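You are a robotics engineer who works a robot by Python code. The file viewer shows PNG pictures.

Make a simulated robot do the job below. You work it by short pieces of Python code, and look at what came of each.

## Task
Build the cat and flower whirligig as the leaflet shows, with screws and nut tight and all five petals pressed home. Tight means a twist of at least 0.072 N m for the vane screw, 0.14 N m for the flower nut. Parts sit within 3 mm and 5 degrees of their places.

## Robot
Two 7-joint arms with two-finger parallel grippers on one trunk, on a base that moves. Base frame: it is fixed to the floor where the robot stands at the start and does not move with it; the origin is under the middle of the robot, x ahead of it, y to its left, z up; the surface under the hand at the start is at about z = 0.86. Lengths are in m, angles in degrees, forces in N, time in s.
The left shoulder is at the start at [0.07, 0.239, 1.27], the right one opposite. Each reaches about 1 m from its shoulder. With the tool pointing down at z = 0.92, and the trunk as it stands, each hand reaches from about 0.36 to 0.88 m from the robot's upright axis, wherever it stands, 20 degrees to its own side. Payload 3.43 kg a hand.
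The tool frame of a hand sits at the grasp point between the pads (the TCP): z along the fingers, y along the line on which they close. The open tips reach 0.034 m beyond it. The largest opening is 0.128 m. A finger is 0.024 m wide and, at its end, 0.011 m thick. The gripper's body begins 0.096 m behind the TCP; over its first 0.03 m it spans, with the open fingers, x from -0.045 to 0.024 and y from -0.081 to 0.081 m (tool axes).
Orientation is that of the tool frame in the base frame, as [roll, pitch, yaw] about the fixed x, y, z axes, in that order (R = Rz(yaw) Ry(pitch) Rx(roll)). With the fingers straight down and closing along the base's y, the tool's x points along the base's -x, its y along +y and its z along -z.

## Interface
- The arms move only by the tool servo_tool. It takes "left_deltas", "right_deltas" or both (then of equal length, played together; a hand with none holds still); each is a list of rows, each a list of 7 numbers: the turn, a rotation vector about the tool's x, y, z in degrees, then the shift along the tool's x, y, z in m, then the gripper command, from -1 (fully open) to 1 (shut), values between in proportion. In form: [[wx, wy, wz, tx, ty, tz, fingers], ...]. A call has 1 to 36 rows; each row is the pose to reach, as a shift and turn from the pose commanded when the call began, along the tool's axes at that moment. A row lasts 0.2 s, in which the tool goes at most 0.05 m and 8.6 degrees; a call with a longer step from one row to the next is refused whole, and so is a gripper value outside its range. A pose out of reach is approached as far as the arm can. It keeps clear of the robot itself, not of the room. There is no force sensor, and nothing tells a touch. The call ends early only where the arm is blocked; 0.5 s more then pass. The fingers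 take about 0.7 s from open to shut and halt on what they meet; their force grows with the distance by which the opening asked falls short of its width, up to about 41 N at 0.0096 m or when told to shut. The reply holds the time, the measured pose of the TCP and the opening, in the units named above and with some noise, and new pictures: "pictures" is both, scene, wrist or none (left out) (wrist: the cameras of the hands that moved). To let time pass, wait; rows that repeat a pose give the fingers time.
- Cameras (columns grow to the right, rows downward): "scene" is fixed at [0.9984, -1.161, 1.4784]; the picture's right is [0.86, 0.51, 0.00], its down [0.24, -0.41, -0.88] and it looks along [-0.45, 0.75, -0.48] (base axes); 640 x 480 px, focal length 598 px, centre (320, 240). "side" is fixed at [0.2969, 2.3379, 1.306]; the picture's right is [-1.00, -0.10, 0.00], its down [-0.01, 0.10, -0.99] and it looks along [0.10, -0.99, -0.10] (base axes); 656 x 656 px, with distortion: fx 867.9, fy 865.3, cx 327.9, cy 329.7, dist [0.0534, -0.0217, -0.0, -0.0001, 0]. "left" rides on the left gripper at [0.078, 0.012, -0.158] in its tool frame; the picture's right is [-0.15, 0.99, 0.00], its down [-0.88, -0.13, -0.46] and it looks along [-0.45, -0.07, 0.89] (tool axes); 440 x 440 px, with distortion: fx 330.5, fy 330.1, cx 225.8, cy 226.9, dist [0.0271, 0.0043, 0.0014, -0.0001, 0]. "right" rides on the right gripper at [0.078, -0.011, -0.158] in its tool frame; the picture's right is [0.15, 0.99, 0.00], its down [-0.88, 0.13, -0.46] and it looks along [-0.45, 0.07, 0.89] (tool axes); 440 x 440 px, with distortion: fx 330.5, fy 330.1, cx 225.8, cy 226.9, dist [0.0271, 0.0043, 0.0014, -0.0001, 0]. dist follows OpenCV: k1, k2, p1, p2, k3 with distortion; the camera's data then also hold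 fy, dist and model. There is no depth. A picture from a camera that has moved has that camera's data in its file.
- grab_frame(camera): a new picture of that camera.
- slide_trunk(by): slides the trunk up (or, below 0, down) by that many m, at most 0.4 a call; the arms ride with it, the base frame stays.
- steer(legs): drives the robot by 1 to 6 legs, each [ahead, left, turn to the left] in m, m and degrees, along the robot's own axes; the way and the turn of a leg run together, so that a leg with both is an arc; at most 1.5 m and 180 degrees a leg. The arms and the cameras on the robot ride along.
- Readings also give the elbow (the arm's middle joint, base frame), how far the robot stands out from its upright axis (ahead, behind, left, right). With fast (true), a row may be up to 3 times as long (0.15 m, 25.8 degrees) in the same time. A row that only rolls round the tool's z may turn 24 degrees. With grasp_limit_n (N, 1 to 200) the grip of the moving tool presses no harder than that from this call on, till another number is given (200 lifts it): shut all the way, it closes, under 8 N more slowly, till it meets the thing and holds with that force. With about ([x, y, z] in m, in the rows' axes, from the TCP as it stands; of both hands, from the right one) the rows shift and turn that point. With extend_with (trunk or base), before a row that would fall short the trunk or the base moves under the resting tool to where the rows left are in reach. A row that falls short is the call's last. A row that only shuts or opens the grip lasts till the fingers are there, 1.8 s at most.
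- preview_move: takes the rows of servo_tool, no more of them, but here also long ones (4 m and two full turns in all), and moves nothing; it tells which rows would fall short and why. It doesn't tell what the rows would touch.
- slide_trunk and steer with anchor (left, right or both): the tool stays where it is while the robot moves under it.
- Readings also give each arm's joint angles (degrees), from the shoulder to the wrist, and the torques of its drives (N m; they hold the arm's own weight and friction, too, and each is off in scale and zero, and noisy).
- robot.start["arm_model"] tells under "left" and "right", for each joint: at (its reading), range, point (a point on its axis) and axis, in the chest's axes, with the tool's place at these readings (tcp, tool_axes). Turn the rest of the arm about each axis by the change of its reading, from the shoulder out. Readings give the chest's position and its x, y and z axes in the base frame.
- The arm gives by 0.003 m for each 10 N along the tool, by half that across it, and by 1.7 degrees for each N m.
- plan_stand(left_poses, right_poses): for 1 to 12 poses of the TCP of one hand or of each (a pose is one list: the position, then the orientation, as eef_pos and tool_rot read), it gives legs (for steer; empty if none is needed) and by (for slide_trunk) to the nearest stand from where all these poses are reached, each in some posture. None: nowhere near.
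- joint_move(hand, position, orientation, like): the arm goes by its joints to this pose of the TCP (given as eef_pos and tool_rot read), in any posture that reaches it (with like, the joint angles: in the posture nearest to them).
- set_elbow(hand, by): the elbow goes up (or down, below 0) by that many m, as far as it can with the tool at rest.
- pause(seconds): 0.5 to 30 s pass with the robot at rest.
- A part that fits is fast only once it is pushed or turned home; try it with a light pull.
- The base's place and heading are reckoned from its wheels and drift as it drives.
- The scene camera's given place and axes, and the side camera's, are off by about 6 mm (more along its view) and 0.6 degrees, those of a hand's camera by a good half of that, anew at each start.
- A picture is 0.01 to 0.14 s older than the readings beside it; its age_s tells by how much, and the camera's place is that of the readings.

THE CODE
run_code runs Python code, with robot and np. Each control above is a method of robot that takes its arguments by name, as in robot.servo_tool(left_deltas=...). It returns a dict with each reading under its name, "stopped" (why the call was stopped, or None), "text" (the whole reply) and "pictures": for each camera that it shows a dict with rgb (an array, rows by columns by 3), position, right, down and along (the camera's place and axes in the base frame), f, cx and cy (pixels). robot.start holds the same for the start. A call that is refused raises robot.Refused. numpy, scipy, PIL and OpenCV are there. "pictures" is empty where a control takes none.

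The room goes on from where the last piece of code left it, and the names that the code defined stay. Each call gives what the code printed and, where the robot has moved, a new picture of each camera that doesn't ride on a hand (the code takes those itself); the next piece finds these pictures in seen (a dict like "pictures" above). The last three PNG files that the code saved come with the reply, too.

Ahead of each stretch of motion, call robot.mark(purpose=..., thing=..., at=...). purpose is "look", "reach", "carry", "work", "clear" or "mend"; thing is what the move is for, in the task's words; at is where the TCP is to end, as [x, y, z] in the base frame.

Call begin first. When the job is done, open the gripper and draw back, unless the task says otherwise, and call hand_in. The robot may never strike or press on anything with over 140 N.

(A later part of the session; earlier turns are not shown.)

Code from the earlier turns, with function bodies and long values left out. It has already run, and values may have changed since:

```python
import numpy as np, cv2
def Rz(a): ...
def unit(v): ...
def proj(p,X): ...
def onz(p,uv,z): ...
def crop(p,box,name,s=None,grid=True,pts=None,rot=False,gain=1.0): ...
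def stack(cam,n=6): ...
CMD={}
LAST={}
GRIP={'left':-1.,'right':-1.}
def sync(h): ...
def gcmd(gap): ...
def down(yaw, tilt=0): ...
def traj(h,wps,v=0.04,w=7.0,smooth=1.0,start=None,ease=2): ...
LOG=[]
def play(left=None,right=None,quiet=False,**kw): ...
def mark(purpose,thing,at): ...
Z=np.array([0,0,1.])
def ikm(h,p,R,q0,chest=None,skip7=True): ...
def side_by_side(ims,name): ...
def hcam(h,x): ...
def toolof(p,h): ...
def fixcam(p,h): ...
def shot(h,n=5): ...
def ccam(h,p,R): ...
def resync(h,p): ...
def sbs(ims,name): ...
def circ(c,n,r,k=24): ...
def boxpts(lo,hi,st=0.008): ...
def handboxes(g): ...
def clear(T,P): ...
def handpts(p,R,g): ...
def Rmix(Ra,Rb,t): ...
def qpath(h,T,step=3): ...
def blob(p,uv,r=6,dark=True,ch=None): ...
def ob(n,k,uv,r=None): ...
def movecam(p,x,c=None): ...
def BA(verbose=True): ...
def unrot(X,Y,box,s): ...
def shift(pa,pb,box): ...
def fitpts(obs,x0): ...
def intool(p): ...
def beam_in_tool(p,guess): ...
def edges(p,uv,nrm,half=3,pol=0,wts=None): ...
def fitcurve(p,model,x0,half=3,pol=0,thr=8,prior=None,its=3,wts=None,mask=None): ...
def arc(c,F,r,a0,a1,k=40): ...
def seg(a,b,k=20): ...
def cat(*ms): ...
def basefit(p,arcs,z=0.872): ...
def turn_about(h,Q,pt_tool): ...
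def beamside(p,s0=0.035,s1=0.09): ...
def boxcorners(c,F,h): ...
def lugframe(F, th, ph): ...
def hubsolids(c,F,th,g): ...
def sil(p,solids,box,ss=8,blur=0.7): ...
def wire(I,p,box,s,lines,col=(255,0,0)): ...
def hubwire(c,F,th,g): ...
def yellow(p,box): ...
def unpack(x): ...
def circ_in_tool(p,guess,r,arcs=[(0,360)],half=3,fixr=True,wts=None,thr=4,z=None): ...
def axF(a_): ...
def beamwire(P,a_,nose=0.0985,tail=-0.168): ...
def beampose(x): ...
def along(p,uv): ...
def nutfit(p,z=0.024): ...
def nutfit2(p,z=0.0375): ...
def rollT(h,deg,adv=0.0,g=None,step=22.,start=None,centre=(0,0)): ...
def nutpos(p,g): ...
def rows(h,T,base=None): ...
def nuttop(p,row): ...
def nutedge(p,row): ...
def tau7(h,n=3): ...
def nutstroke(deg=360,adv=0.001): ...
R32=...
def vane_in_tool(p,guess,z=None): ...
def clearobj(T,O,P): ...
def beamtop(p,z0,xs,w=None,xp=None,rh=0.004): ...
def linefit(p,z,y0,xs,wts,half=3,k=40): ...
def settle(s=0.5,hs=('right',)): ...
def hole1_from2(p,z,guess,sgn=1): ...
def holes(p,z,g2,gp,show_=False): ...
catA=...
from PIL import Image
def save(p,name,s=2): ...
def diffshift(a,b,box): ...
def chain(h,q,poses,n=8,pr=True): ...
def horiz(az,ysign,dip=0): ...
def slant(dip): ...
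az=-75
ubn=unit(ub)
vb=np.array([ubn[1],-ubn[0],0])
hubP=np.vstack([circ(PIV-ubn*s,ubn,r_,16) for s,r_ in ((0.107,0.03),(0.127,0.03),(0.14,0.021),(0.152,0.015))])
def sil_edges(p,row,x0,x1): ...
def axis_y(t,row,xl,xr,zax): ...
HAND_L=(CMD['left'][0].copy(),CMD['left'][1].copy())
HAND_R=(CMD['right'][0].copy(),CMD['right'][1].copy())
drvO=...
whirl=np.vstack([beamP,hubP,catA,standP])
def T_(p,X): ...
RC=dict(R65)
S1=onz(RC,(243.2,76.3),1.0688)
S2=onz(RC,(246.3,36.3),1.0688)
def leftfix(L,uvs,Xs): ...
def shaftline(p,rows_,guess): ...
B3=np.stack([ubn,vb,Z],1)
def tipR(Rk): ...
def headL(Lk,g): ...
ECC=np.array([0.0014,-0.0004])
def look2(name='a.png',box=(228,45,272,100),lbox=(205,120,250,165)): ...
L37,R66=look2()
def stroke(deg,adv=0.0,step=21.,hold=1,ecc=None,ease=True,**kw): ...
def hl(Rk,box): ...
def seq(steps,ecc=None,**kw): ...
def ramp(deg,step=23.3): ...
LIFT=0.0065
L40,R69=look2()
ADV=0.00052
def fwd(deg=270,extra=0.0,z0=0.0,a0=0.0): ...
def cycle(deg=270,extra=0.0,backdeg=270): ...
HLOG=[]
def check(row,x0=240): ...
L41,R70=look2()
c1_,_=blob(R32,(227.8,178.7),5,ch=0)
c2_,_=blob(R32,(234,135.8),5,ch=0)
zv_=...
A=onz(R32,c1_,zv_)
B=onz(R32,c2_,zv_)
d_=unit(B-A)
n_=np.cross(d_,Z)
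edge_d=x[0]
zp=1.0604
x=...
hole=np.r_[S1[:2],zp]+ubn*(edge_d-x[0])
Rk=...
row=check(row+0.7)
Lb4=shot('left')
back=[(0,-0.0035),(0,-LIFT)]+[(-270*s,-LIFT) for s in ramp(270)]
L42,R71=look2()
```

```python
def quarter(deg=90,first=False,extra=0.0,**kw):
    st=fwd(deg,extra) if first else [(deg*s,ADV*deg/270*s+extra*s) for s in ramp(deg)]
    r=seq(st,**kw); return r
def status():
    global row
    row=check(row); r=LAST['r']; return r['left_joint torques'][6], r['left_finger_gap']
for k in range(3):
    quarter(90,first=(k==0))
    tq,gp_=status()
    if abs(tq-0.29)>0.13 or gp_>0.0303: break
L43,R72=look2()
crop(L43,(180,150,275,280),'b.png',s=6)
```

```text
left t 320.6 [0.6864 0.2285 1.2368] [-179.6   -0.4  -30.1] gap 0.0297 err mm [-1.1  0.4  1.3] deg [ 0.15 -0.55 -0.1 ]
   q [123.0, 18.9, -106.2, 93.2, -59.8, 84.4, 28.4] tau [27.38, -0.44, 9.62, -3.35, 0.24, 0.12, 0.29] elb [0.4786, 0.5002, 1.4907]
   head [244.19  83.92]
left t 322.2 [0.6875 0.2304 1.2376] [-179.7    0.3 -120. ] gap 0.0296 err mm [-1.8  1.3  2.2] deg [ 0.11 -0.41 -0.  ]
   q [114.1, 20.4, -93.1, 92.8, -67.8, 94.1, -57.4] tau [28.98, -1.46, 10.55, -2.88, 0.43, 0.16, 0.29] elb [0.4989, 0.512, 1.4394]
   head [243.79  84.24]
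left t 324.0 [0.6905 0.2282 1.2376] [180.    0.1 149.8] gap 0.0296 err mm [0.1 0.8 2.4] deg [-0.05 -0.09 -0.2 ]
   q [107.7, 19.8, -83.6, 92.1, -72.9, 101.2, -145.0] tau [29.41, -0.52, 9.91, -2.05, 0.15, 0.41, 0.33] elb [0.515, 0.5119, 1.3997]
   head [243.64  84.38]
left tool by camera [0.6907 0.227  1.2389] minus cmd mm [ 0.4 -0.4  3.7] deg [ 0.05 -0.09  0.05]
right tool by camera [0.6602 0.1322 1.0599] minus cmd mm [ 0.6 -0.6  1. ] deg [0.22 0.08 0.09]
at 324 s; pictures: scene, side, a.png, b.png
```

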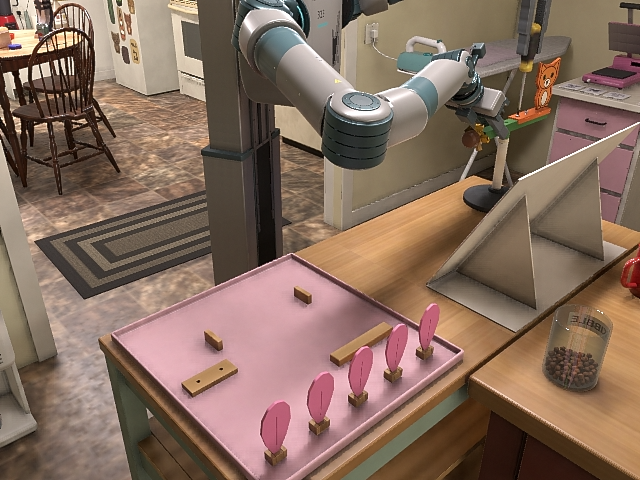

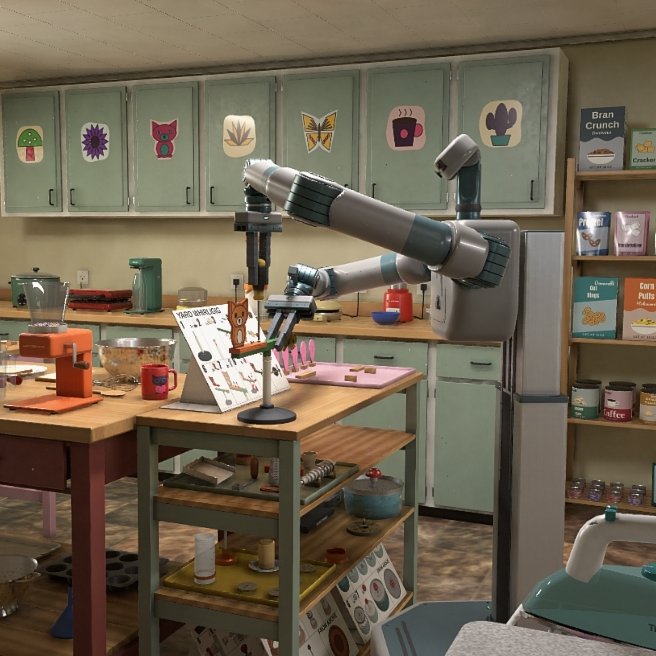

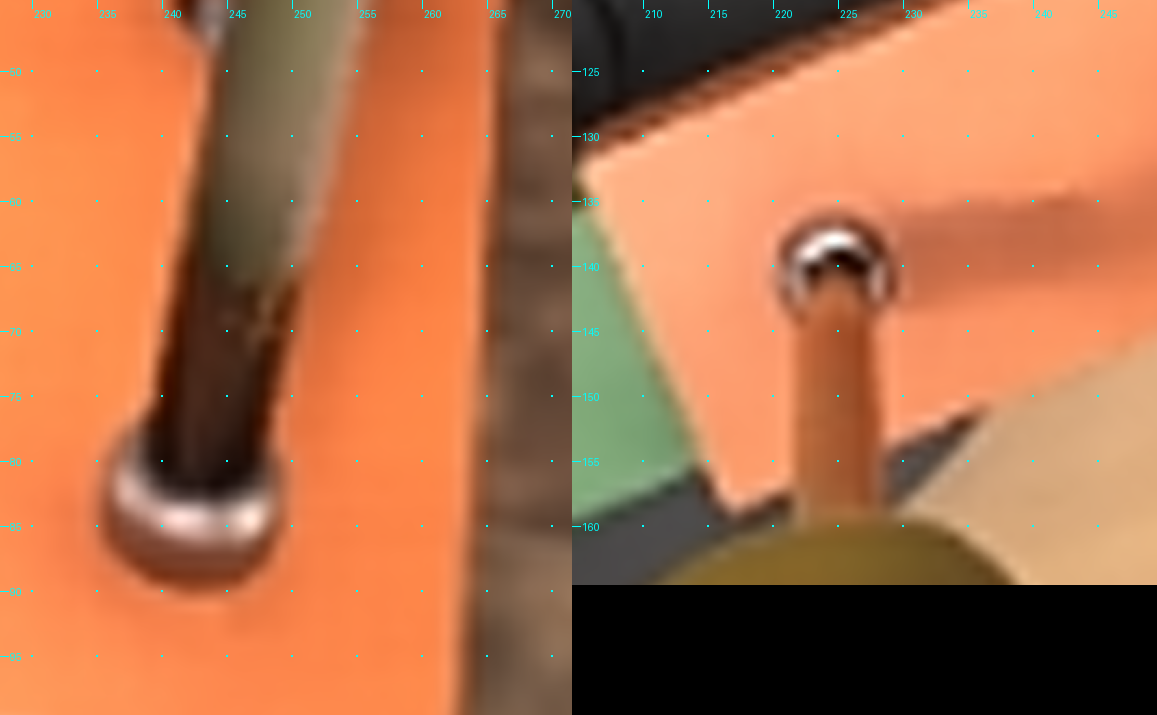

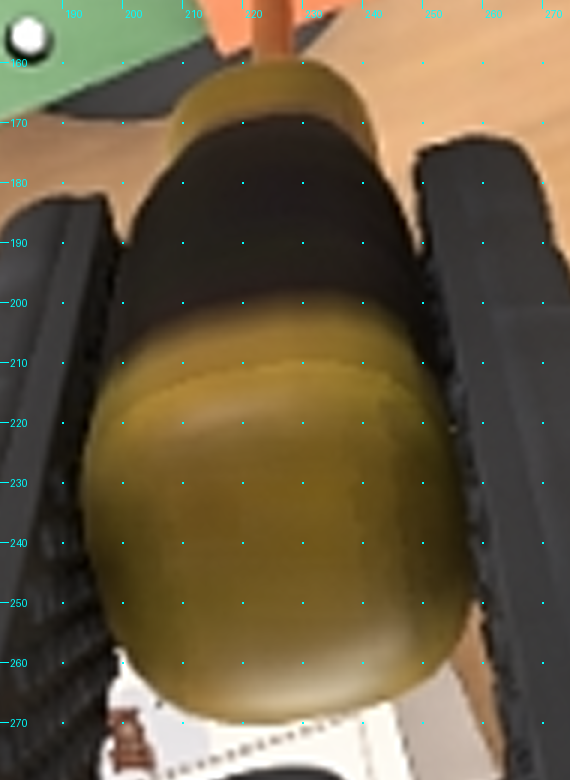

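```python
def rewind_quarter(backdeg=270,deg=90,extra=0.0,**kw):
    return seq(cycle(deg,extra,backdeg),**kw)
for k in range(3):
    if k==0: rewind_quarter(extra=0.0006)
    else: quarter(90)
    tq,gp_=status()
    if abs(tq-0.29)>0.13 or gp_>0.0303: break
L44,R73=look2()
crop(L44,(180,150,275,280),'b.png',s=6)
```

```text
left t 329.2 [0.6859 0.2297 1.238 ] [-179.8   -0.4  -29.9] gap 0.0296 err mm [-1.6  1.6  3.6] deg [-0.03 -0.45  0.1 ]
   q [123.2, 18.9, -106.5, 93.1, -59.4, 84.2, 28.3] tau [27.04, -0.21, 9.54, -3.25, 0.36, 0.07, 0.32] elb [0.4766, 0.5029, 1.4891]
   head [243.63  84.64]
left t 330.8 [0.6884 0.2301 1.2377] [-179.6    0.2 -119.9] gap 0.0296 err mm [-0.9  1.   3.5] deg [-0.03 -0.45  0.1 ]
   q [114.2, 20.3, -93.3, 92.9, -67.6, 93.8, -57.1] tau [28.03, -1.41, 10.27, -2.87, 0.43, 0.06, 0.28] elb [0.5011, 0.5137, 1.4411]
   head [244.55  84.95]
left t 333.0 [0.6902 0.2298 1.236 ] [-179.9    0.1  150.3] gap 0.0303 err mm [-0.2  2.4  1.9] deg [-0.14 -0.04  0.3 ]
   q [107.3, 19.9, -83.7, 92.2, -73.2, 101.0, -144.6] tau [29.08, -0.4, 9.8, -1.26, -0.01, 0.01, 0.12] elb [0.5164, 0.5108, 1.3976]
   head [244.67  85.03]
left tool by camera [0.6907 0.2285 1.2371] minus cmd mm [0.3 1.2 3. ] deg [-0.04 -0.02  0.51]
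right tool by camera [0.6599 0.1323 1.06  ] minus cmd mm [ 0.3 -0.5  1.2] deg [ 0.19  0.13 -0.24]
at 333 s; pictures: scene, side, a.png, b.png
```

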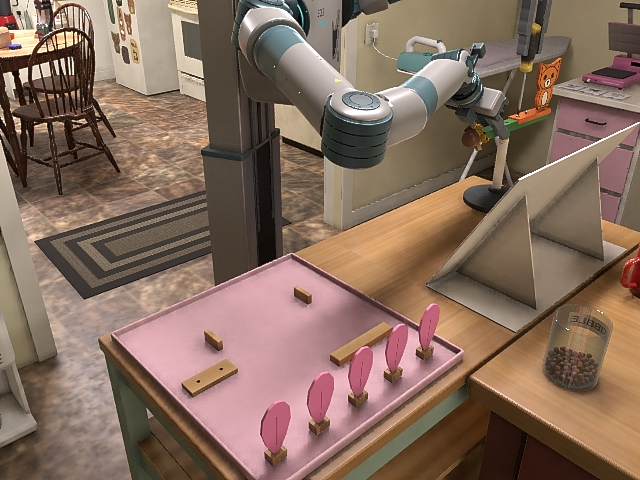

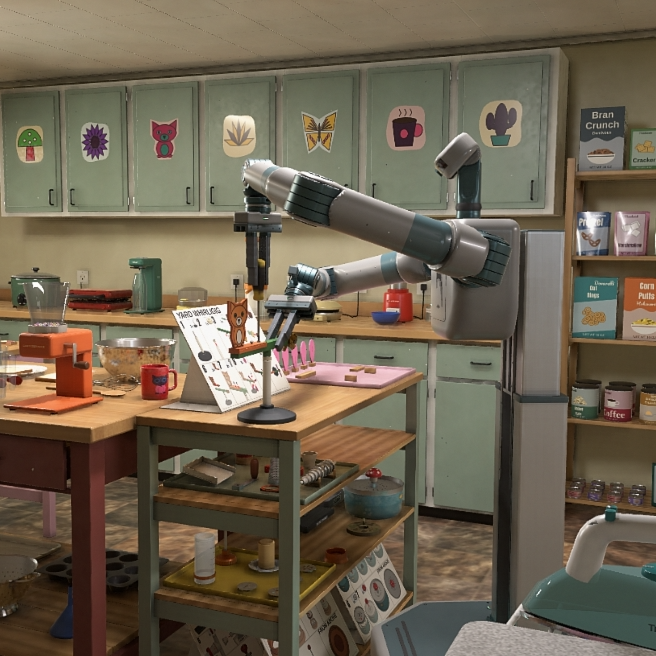

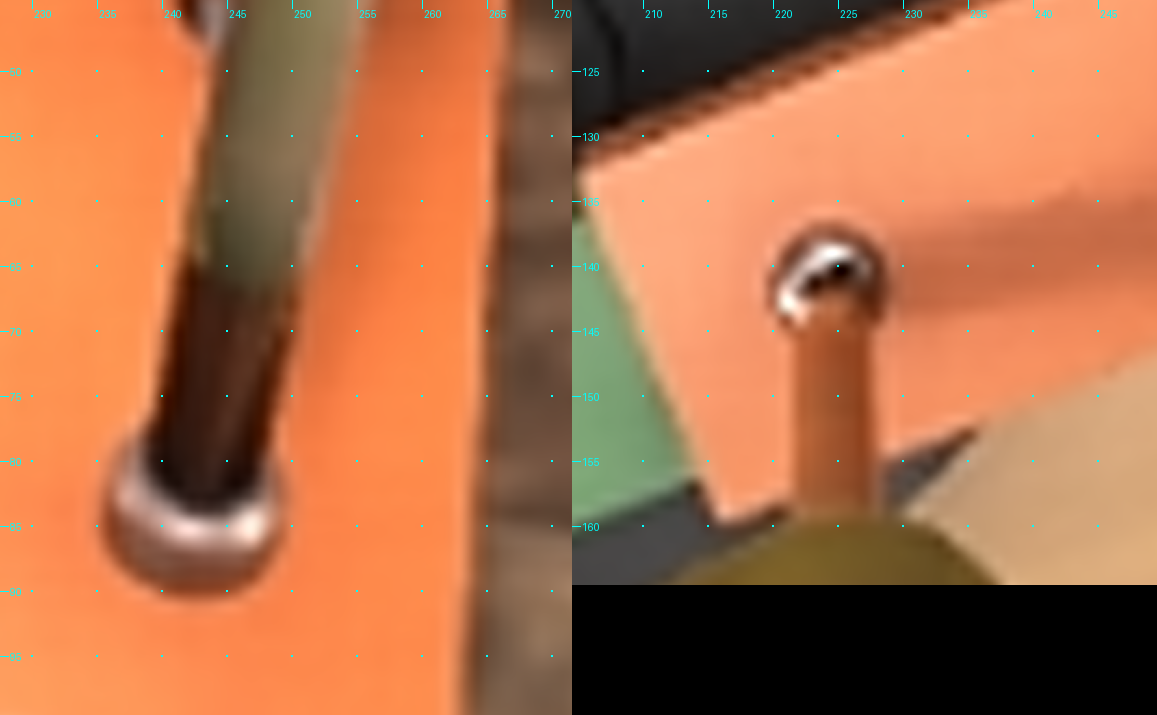

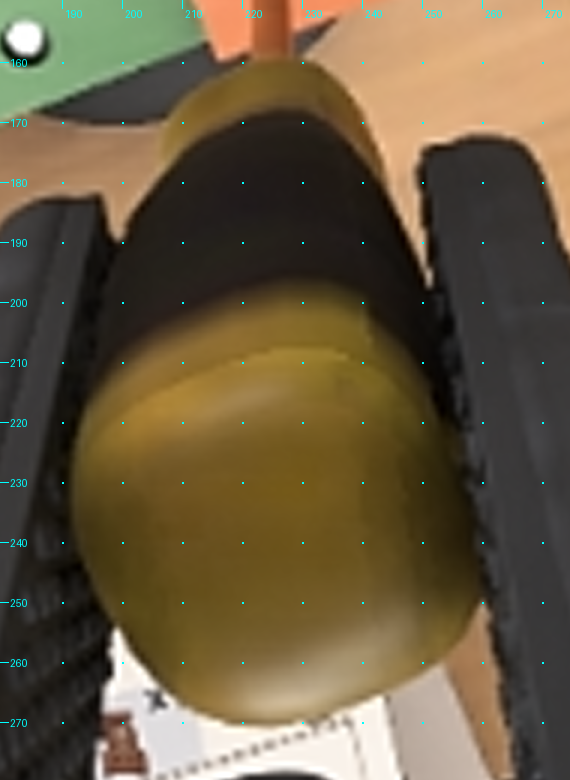

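```python
g=robot.grab_frame(camera='left'); print([k for k in g.keys()])
base=[r_['left_joint torques'][6] for r_ in LOG[-16:-1]]; print(np.round(base,2),np.mean(base),np.std(base))
if 'left_joint torques' in g:
    print([robot.grab_frame(camera='left')['left_joint torques'][6] for _ in range(8)])
print(hl(HLOG[-1][2],(240,82,250,89)))
```

```text
['stopped', 'text', 'taken', 'pictures']
[0.36 0.36 0.29 0.26 0.38 0.3  0.33 0.3  0.24 0.33 0.29 0.29 0.33 0.32 0.28] 0.31066666666666676 0.037321426672742415
[244.67  85.03]
at 333 s; pictures: none, as the robot has not moved
```

```python
pl,Rl=CMD['left']
d12=(S2-S1)*[1,1,0]; d12=d12/np.linalg.norm(d12)*0.0366
mark('reach','vane screw 2 with the screwdriver',pl+d12+[0,0,0.004])
c3=np.r_[ECC,0]
def tipposes(steps):
    return [(pl+np.array(d)+Rl@(c3-Rz(a)@c3),Rl@Rz(a),1) for a,d in steps]
up=Z*0.0135
T=tipposes([(-1,Z*0.003),(-3,Z*0.007),(-9,Z*0.011+d12*0.05),(-17,up+d12*0.25),(-25,up+d12*0.55),(-33,up+d12*0.85),(-41,up+d12)])
play(left=T,grasp_limit_n=40)
seq([(-229*s,0) for s in ramp(229)])
def look2b(name='a.png'): return look2(name,box=(230,5,274,60))
L45,R74=look2b(); crop(L45,(180,150,275,280),'b.png',s=6)
print(proj(RC,S2+[0,0,0.004]),proj(RC,S2))
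```

```text
left t 335.0 [0.7013 0.2656 1.2486] [ 179.8   -0.1 -169. ] gap 0.03 err mm [1.5 1.9 1. ] deg [ 0.18  0.14 -0.  ]
   q [111.0, 22.9, -88.0, 90.1, -70.6, 100.0, -109.7] tau [32.13, -0.47, 11.1, -2.9, 0.1, -0.05, 0.37] elb [0.5001, 0.5305, 1.4187]
left t 337.9 [0.698  0.2627 1.2489] [179.9  -0.2  59.9] gap 0.03 err mm [-0.2  1.1  1.3] deg [ 0.12 -0.19 -0.1 ]
   q [133.0, 17.2, -122.4, 90.8, -48.6, 76.6, 106.6] tau [30.05, -0.9, 8.91, -5.89, 0.2, 0.07, 0.35] elb [0.4453, 0.4845, 1.5431]
left tool by camera [0.6959 0.2618 1.2502] minus cmd mm [-2.2  0.2  2.6] deg [ 0.25 -0.26  0.01]
right tool by camera [0.6593 0.1322 1.0603] minus cmd mm [-0.3 -0.6  1.4] deg [0.33 0.01 0.18]
[[247.3633  30.5149]] [[246.3  36.3]]
at 338 s; pictures: scene, side, a.png, b.png
```

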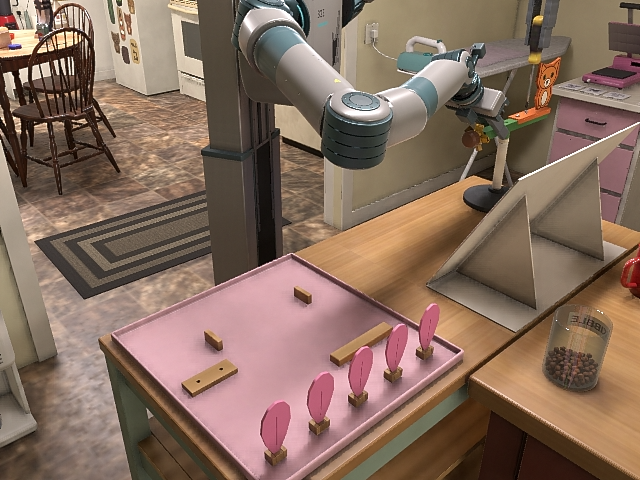

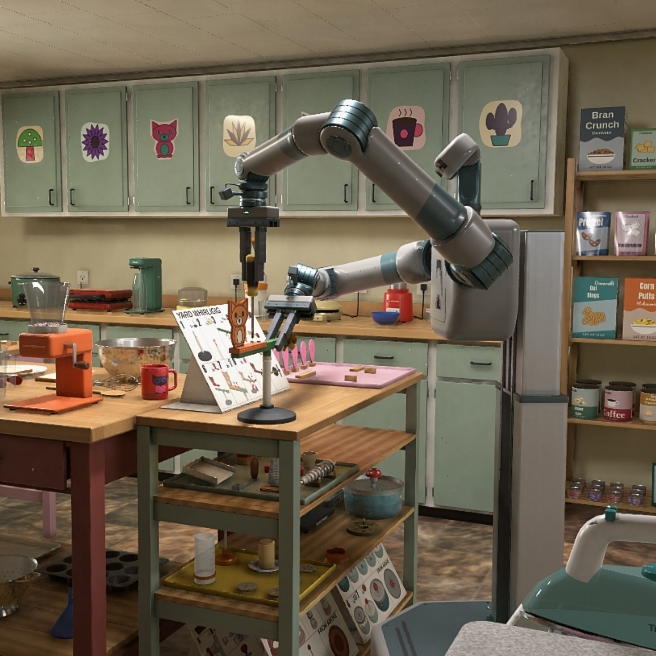

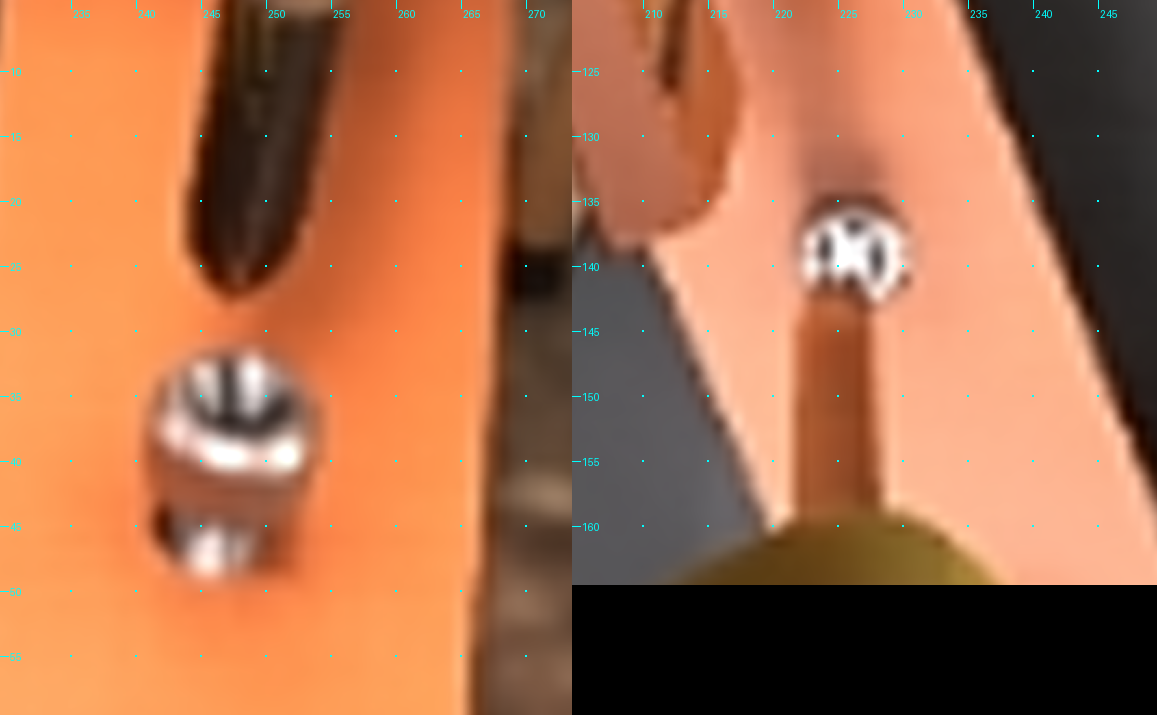

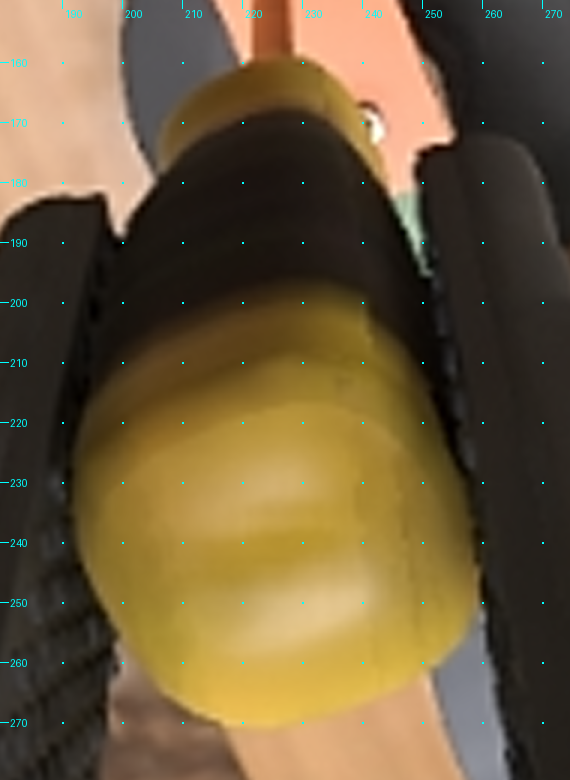

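```python
ECC=np.array([0.0009,-0.0006])
pl,Rl=CMD['left']
d=B3@np.array([0.0005,0.0016,0])
mark('work','vane screw 2 with the screwdriver',pl+d-[0,0,0.0093])
T=[(pl+d*f_-np.array([0,0,dz]),Rl,1) for f_,dz in ((.7,0.001),(1,0.0025),(1,0.004),(1,0.0055),(1,0.007),(1,0.0084),(1,0.0093),(1,0.0093))]
play(left=T)
L46,R75=look2b(); print(hl(R75,(244,36,254,43)),hl(R74,(244,36,254,43)))
```

```text
left t 339.6 [0.6988 0.2639 1.2411] [179.8   0.1  59.9] gap 0.03 err mm [-1.   2.2  2.8] deg [-0.19 -0.12 -0.1 ]
   q [132.3, 17.5, -122.6, 91.1, -49.0, 75.7, 106.6] tau [27.84, -0.25, 7.94, -4.34, -0.19, 0.13, 0.32] elb [0.4467, 0.488, 1.5385]
left tool by camera [0.6995 0.2609 1.2423] minus cmd mm [-0.4 -0.7  4. ] deg [-0.22 -0.1  -0.  ]
right tool by camera [0.6605 0.1328 1.0592] minus cmd mm [0.9 0.  0.3] deg [0.15 0.16 0.13]
[248.47  39.41] [248.36  39.31]
at 340 s; pictures: scene, side, a.png
```

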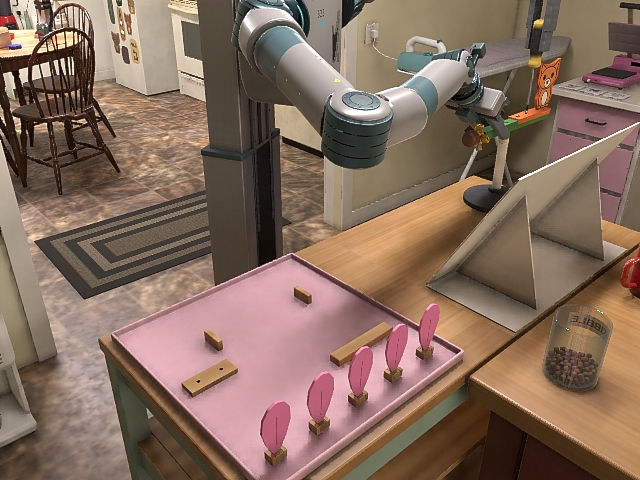

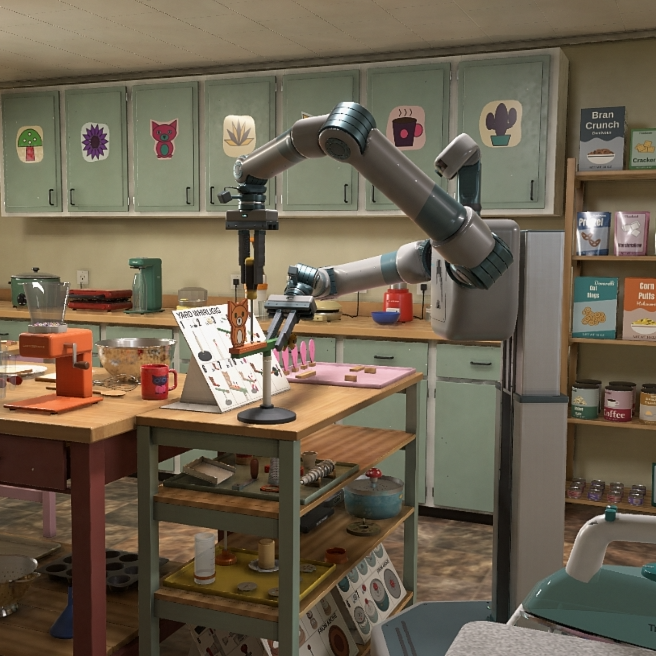

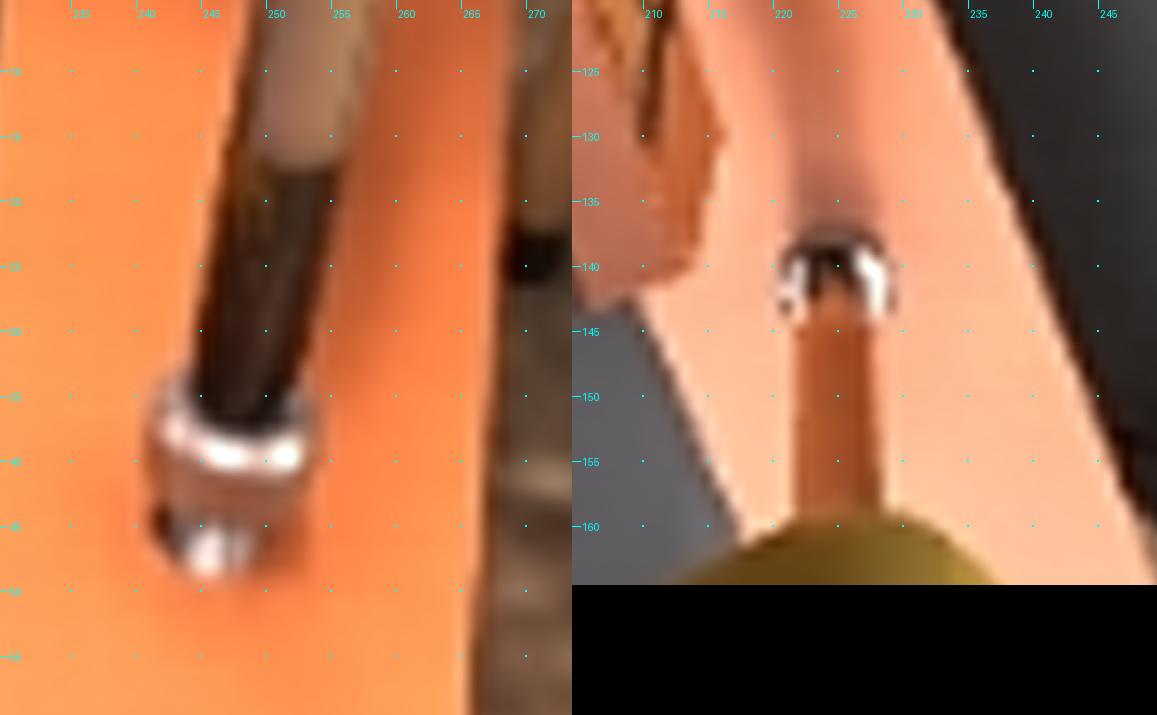

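```python
ADV=0.0006
row=39.4
seq([(270*s,ADV*s+0.0004*s) for s in ramp(270)]); row=check(row+0.8,244)
for k in range(2):
    r0=row; seq(cycle()); row=check(row+0.8,244)
    if row-r0<0.5: break
L47,R76=look2b()
```

```text
left t 342.8 [0.6993 0.2654 1.2395] [-179.9    0.2  150. ] gap 0.0294 err mm [-1.6  2.6  2.2] deg [-0.19 -0.12 -0.  ]
   q [107.9, 23.1, -84.4, 90.9, -73.1, 101.7, -149.4] tau [30.14, -1.05, 9.92, -1.96, 0.06, 0.43, 0.28] elb [0.5058, 0.5338, 1.402]
   head [248.25  40.43]
left t 349.6 [0.7017 0.2646 1.2383] [-179.9    0.1  149.7] gap 0.0295 err mm [0.8 1.8 1.6] deg [-0.14 -0.04 -0.3 ]
   q [107.3, 23.0, -83.9, 91.0, -73.6, 102.0, -149.6] tau [29.42, -0.18, 9.74, -2.39, -0.62, 0.48, 0.29] elb [0.5078, 0.535, 1.3979]
   head [247.68  41.21]
left t 356.4 [0.7016 0.2646 1.2378] [180.   -0.1 149.9] gap 0.0291 err mm [0.7 1.8 1.7] deg [ 0.05  0.09 -0.1 ]
   q [107.4, 23.0, -84.1, 91.1, -73.6, 102.0, -149.3] tau [30.82, -0.32, 10.18, -1.99, -0.34, 0.18, 0.3] elb [0.5078, 0.535, 1.3979]
   head [247.49  41.93]
left tool by camera [0.7003 0.2618 1.2393] minus cmd mm [-0.6 -1.   3.2] deg [ 0.13  0.16 -0.04]
right tool by camera [0.6605 0.1312 1.0589] minus cmd mm [ 0.9 -1.5 -0. ] deg [ 0.27  0.07 -0.01]
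at 356 s; pictures: scene, side, a.png
```

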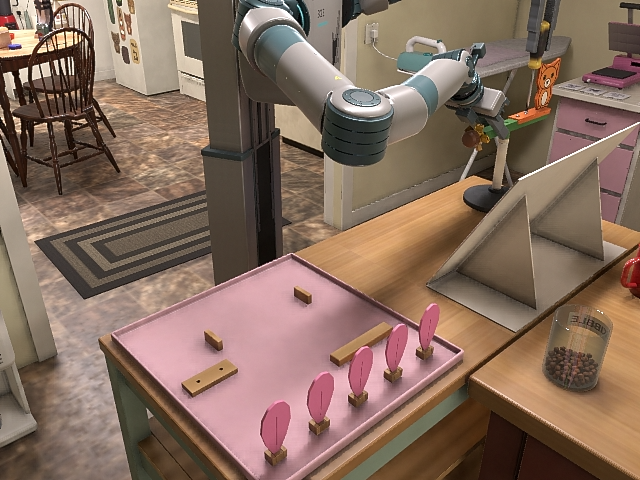

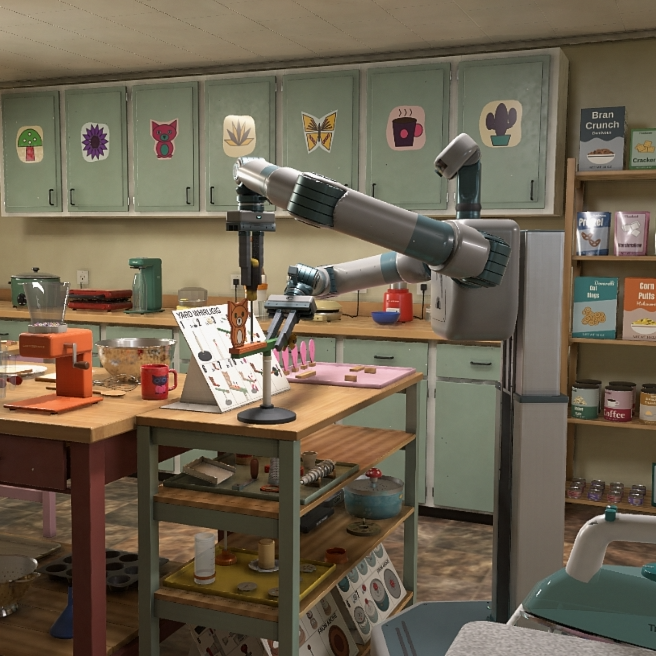

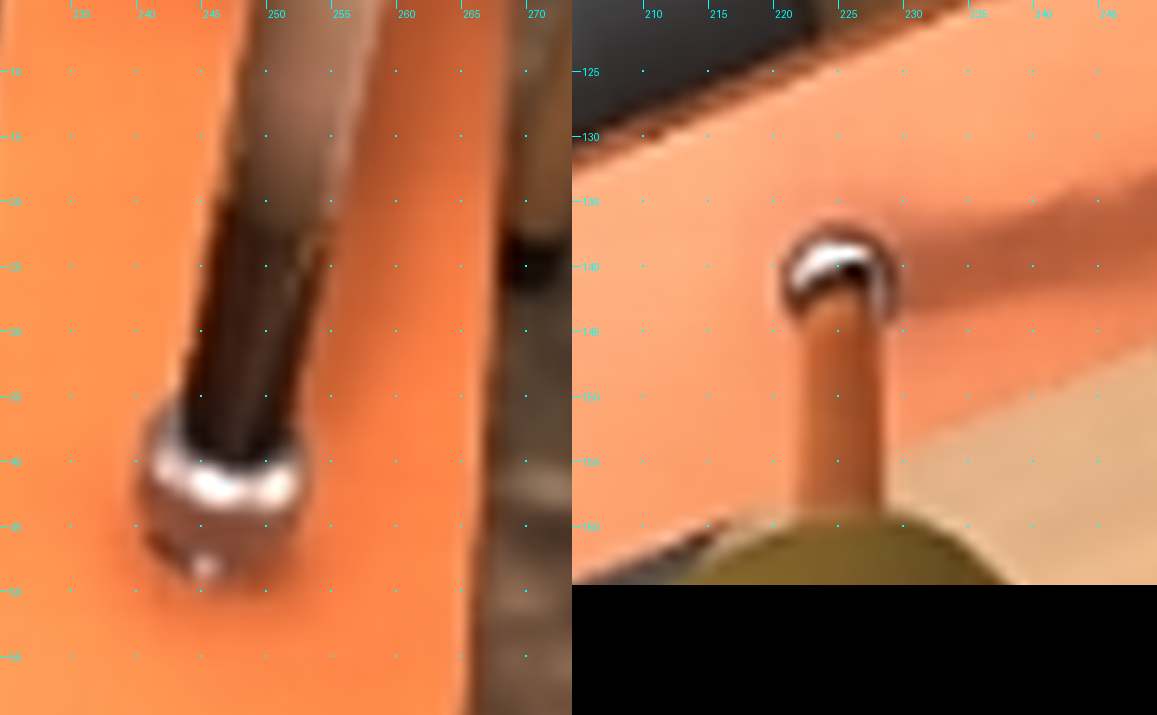

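```python
for k in range(3):
    r0=row; seq(cycle(extra=0.0003 if k==0 else 0),**({'grasp_limit_n':7} if k==2 else {})); row=check(row+0.8,243)
    if row-r0<0.45: break
L48,R77=look2b()
```

```text
left t 363.2 [0.7001 0.2642 1.2378] [-179.6    0.   149.6] gap 0.0291 err mm [-0.8  1.4  2.6] deg [-0.35  0.2  -0.4 ]
   q [107.5, 23.1, -84.2, 90.9, -73.3, 101.8, -149.9] tau [29.33, -0.75, 9.32, -2.35, -0.67, 0.5, 0.29] elb [0.5055, 0.5326, 1.3961]
   head [247.26  42.64]
left t 370.0 [0.6999 0.2644 1.2374] [-179.7    0.1  150. ] gap 0.0291 err mm [-1.   1.6  2.8] deg [-0.31  0.06 -0.  ]
   q [107.7, 23.2, -84.6, 91.1, -73.2, 101.4, -149.5] tau [30.31, -0.79, 10.69, -2.24, -0.21, 0.21, 0.26] elb [0.5083, 0.5353, 1.3974]
   head [247.36  43.65]
left t 376.8 [0.7005 0.2629 1.2365] [179.8   0.2 149.8] gap 0.0291 err mm [-0.4  0.1  2.5] deg [ 0.07 -0.27 -0.2 ]
   q [107.9, 23.1, -85.1, 91.3, -73.3, 101.0, -149.4] tau [30.06, -0.98, 10.29, -2.17, 0.03, 0.48, 0.28] elb [0.5064, 0.5313, 1.3985]
   head [246.97  44.45]
left tool by camera [0.7001 0.2618 1.2375] minus cmd mm [-0.7 -1.   3.6] deg [ 0.1  -0.12  0.08]
right tool by camera [0.6617 0.1319 1.0594] minus cmd mm [ 2.1 -0.9  0.5] deg [ 0.16 -0.2   0.44]
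at 377 s; pictures: scene, side, a.png
```

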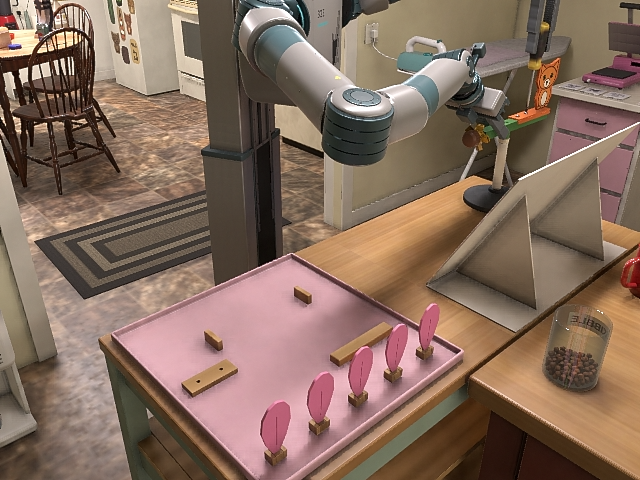

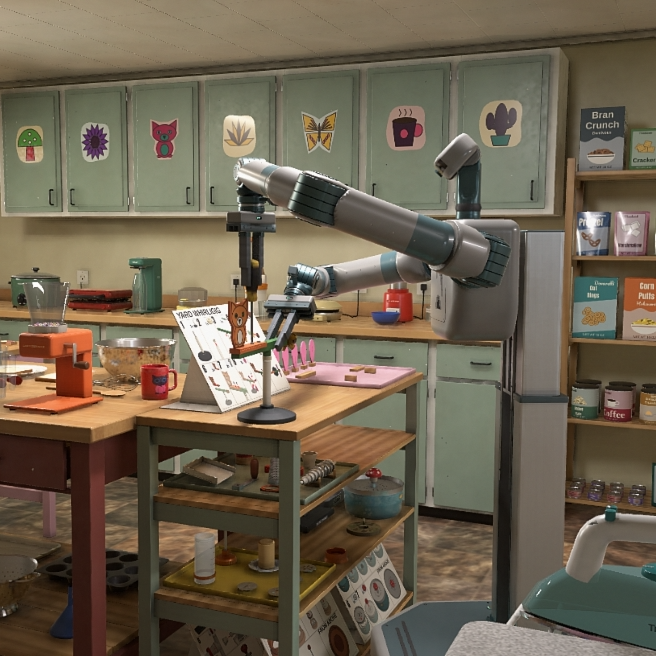

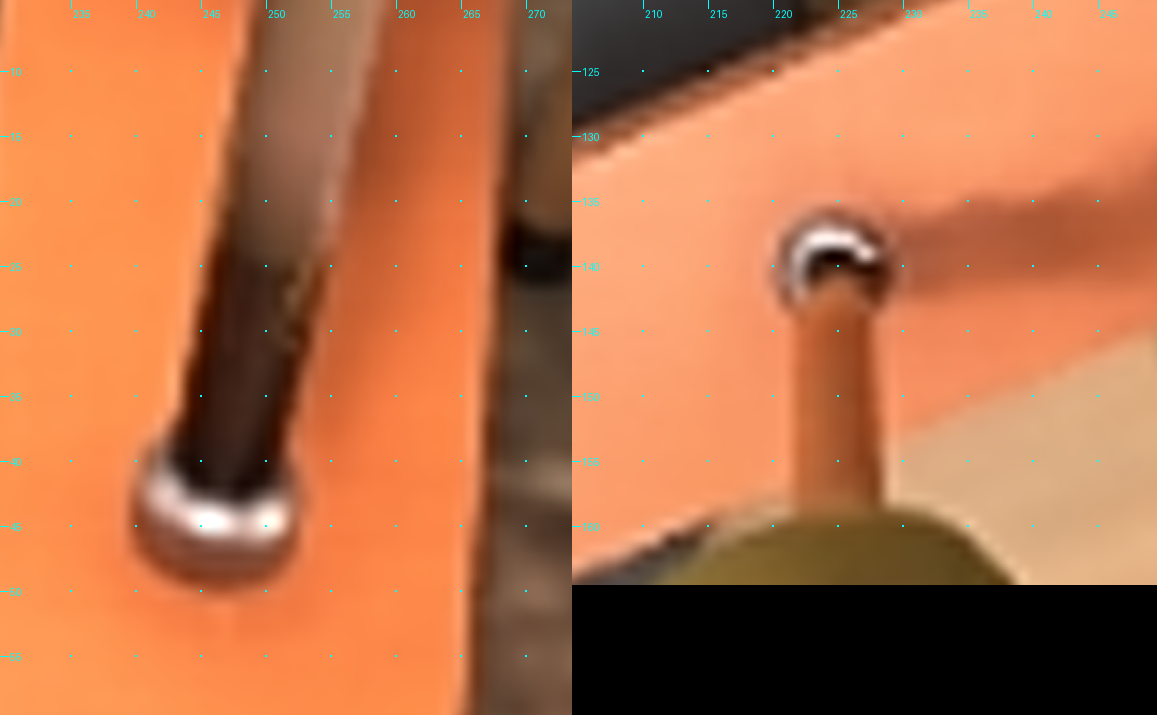

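```python
def status():
    global row
    row=check(row,242); r=LAST['r']; return r['left_joint torques'][6], r['left_finger_gap']
for k in range(3):
    if k==0: rewind_quarter(extra=0.0004,grasp_limit_n=7)
    else: quarter(90)
    tq,gp_=status()
    if abs(tq-0.30)>0.11 or gp_>0.0301: break
L49,R78=look2b()
sbs([crop(L,(180,150,275,280),'b.png',s=5) for L in (L48,L49)],'b.png')
```

```text
left t 382.1 [0.6981 0.2642 1.2365] [-179.8   -0.3  -29.8] gap 0.029 err mm [-0.6  1.5  3.1] deg [ 0.02 -0.36  0.2 ]
   q [122.4, 21.9, -107.2, 91.9, -60.6, 85.4, 24.5] tau [27.69, -0.8, 9.61, -3.63, 0.02, 0.03, 0.29] elb [0.4716, 0.5187, 1.4845]
   head [246.61  44.71]
left t 383.7 [0.6991 0.2646 1.2359] [-179.8    0.1 -119.9] gap 0.029 err mm [-0.6  0.8  2.7] deg [-0.01 -0.22  0.1 ]
   q [114.1, 23.4, -94.3, 91.7, -68.2, 94.3, -61.4] tau [28.49, -0.91, 10.03, -2.95, 0.16, 0.2, 0.34] elb [0.493, 0.5333, 1.4357]
   head [246.62  45.17]
left t 385.4 [0.6998 0.264  1.2359] [-180.     0.1  150.3] gap 0.0309 err mm [-1.1  1.2  2.9] deg [-0.05 -0.09  0.3 ]
   q [108.0, 23.1, -85.5, 91.3, -73.2, 100.7, -149.0] tau [30.4, -0.94, 10.55, -1.67, 0.13, 0.04, 0.01] elb [0.5078, 0.5335, 1.4007]
   head [246.88  45.26]
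left tool by camera [0.6998 0.2636 1.2356] minus cmd mm [-1.1  0.7  2.7] deg [ 0.07 -0.1   0.43]
right tool by camera [0.6599 0.1326 1.0596] minus cmd mm [ 0.3 -0.2  0.7] deg [ 0.08  0.   -0.1 ]
at 385 s; pictures: scene, side, a.png, b.png
```

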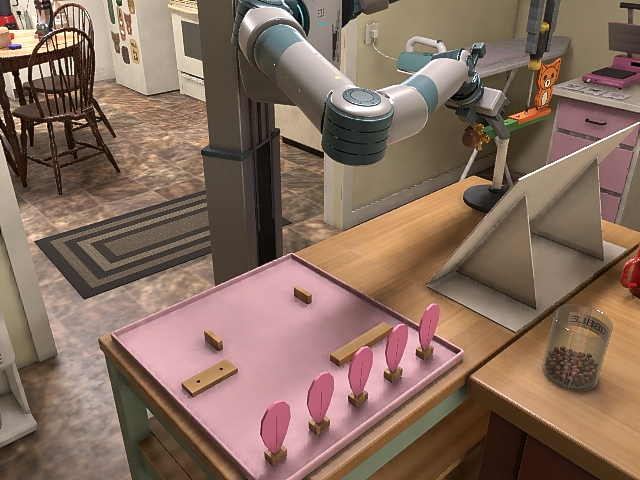

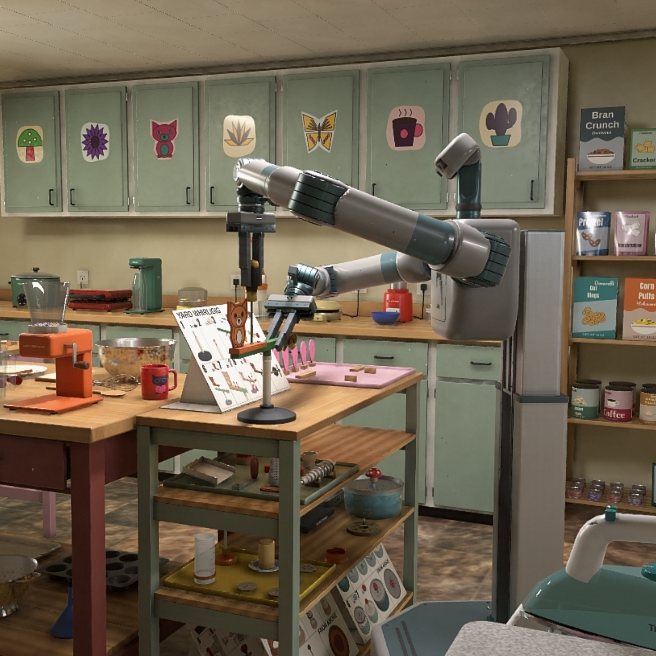

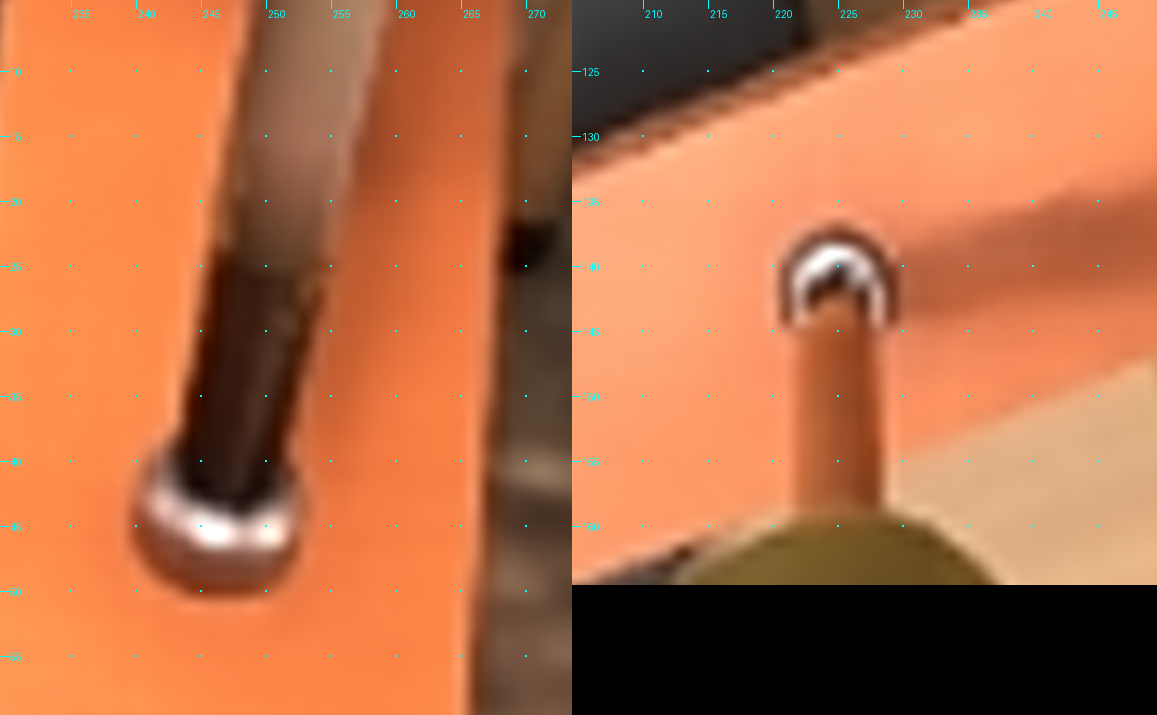

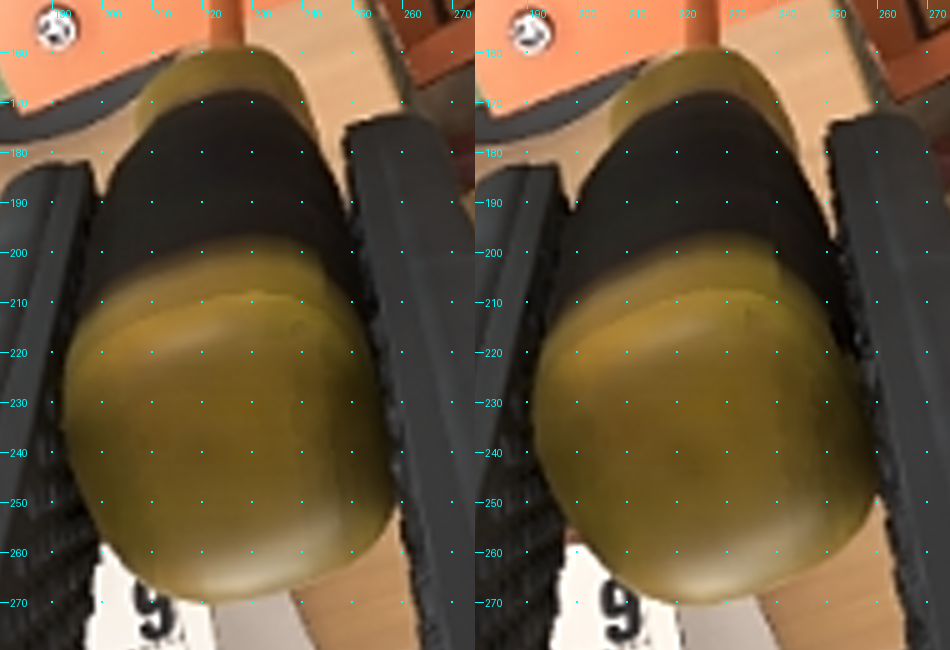

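```python
pl,Rl=CMD['left']; pr,Rr=CMD['right']
RLb=HAND_L[1]@Rz(11)
def hz(dip,azz=az,roll=3): return horiz(azz,-1,dip)@Rz(roll)
TL=traj('left',[(pl+[0,0,.008],Rl@Rz(-2),1,.15),(pl+[0,0,.022]-ubn*.008,Rl@Rz(-14),1,.4),(pl+[-0.03,-0.03,0.032],down(8),1,.7),(np.array([0.585,0.17,1.262]),hz(68,-72),1),(np.array([0.535,0.07,1.185]),hz(34),1),(HAND_L[0]-HAND_L[1][:,2]*.03+[0,0,.006],hz(9),1,.7),(HAND_L[0],RLb,1,.4)],v=.04,w=7.5)
TR0=[(pr,Rr,gcmd(.04))]*3
GRIP['right']=gcmd(.04)
hovR=HAND_R[0]+[0,0,0.055]
TR=TR0+traj('right',[(pr-Rr[:,2]*.03,Rr,gcmd(.045),.6),(pr-Rr[:,2]*.08+[0,0,.008],Rr,gcmd(.05)),(np.array([0.60,-0.03,1.18]),Rmix(HAND_R[1],Rr,0.45),gcmd(.055)),(hovR,HAND_R[1],gcmd(.055),.6)],v=.04,w=7.5)
GRIP['right']=1
print(len(TL),len(TR))
n=max(len(TL),len(TR)); TL=TL+[TL[-1]]*(n-len(TL)); TR=TR+[TR[-1]]*(n-len(TR))
print([clear([TR[i]],np.vstack([handpts(*TL[i]),drvO@TL[i][1].T+TL[i][0]]))[0] for i in range(n)])
print('L',clear(TL,whirl),clearobj(TL,drvO,catA),clearobj(TL[8:],drvO,whirl),'R',clear(TR,hubP))
print(robot.preview_move(left_deltas=rows('left',TL),right_deltas=rows('right',TR))['text'])
qpath('left',TL,4)
```

```text
23 17
[np.float64(0.1045), np.float64(0.1047), np.float64(0.1043), np.float64(0.1034), np.float64(0.1061), np.float64(0.1135), np.float64(0.1275), np.float64(0.1334), np.float64(0.1255), np.float64(0.1189), np.float64(0.1108), np.float64(0.1036), np.float64(0.0885), np.float64(0.0761), np.float64(0.0664), np.float64(0.0574), np.float64(0.0512), np.float64(0.0416), np.float64(0.0367), np.float64(0.0386), np.float64(0.0385), np.float64(0.0369), np.float64(0.0367)]
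L (np.float64(0.0233), 0, 'f1') (np.float64(0.0079), 0) (np.float64(0.0298), 3) R (np.float64(0.0103), 0, 'f1b')
every row is in reach
[0.699 0.258 1.249] [ 109.   22.  -86.   89.  -72.  101. -141.] 0.0 [0.51 0.53 1.41]
[0.665 0.229 1.264] [ 113.   22.  -88.   95.  -67.   97. -108.] 0.0 [0.5  0.53 1.44]
[0.577 0.153 1.248] [108.  30. -80. 121. -72.  71. -82.] 0.0 [0.48 0.58 1.39]
[0.539 0.068 1.183] [  82.   30.  -73.  137. -109.   51.  -65.] 0.0 [0.49 0.59 1.23]
[ 0.551 -0.005  1.119] [  52.   24.  -71.  132. -138.   33.  -73.] 0.0 [0.44 0.53 1.03]
[ 0.557 -0.026  1.112] [  48.   21.  -71.  128. -141.   28.  -75.] 0.0 [0.44 0.51 1.01]
at 385 s; pictures: scene, side
```

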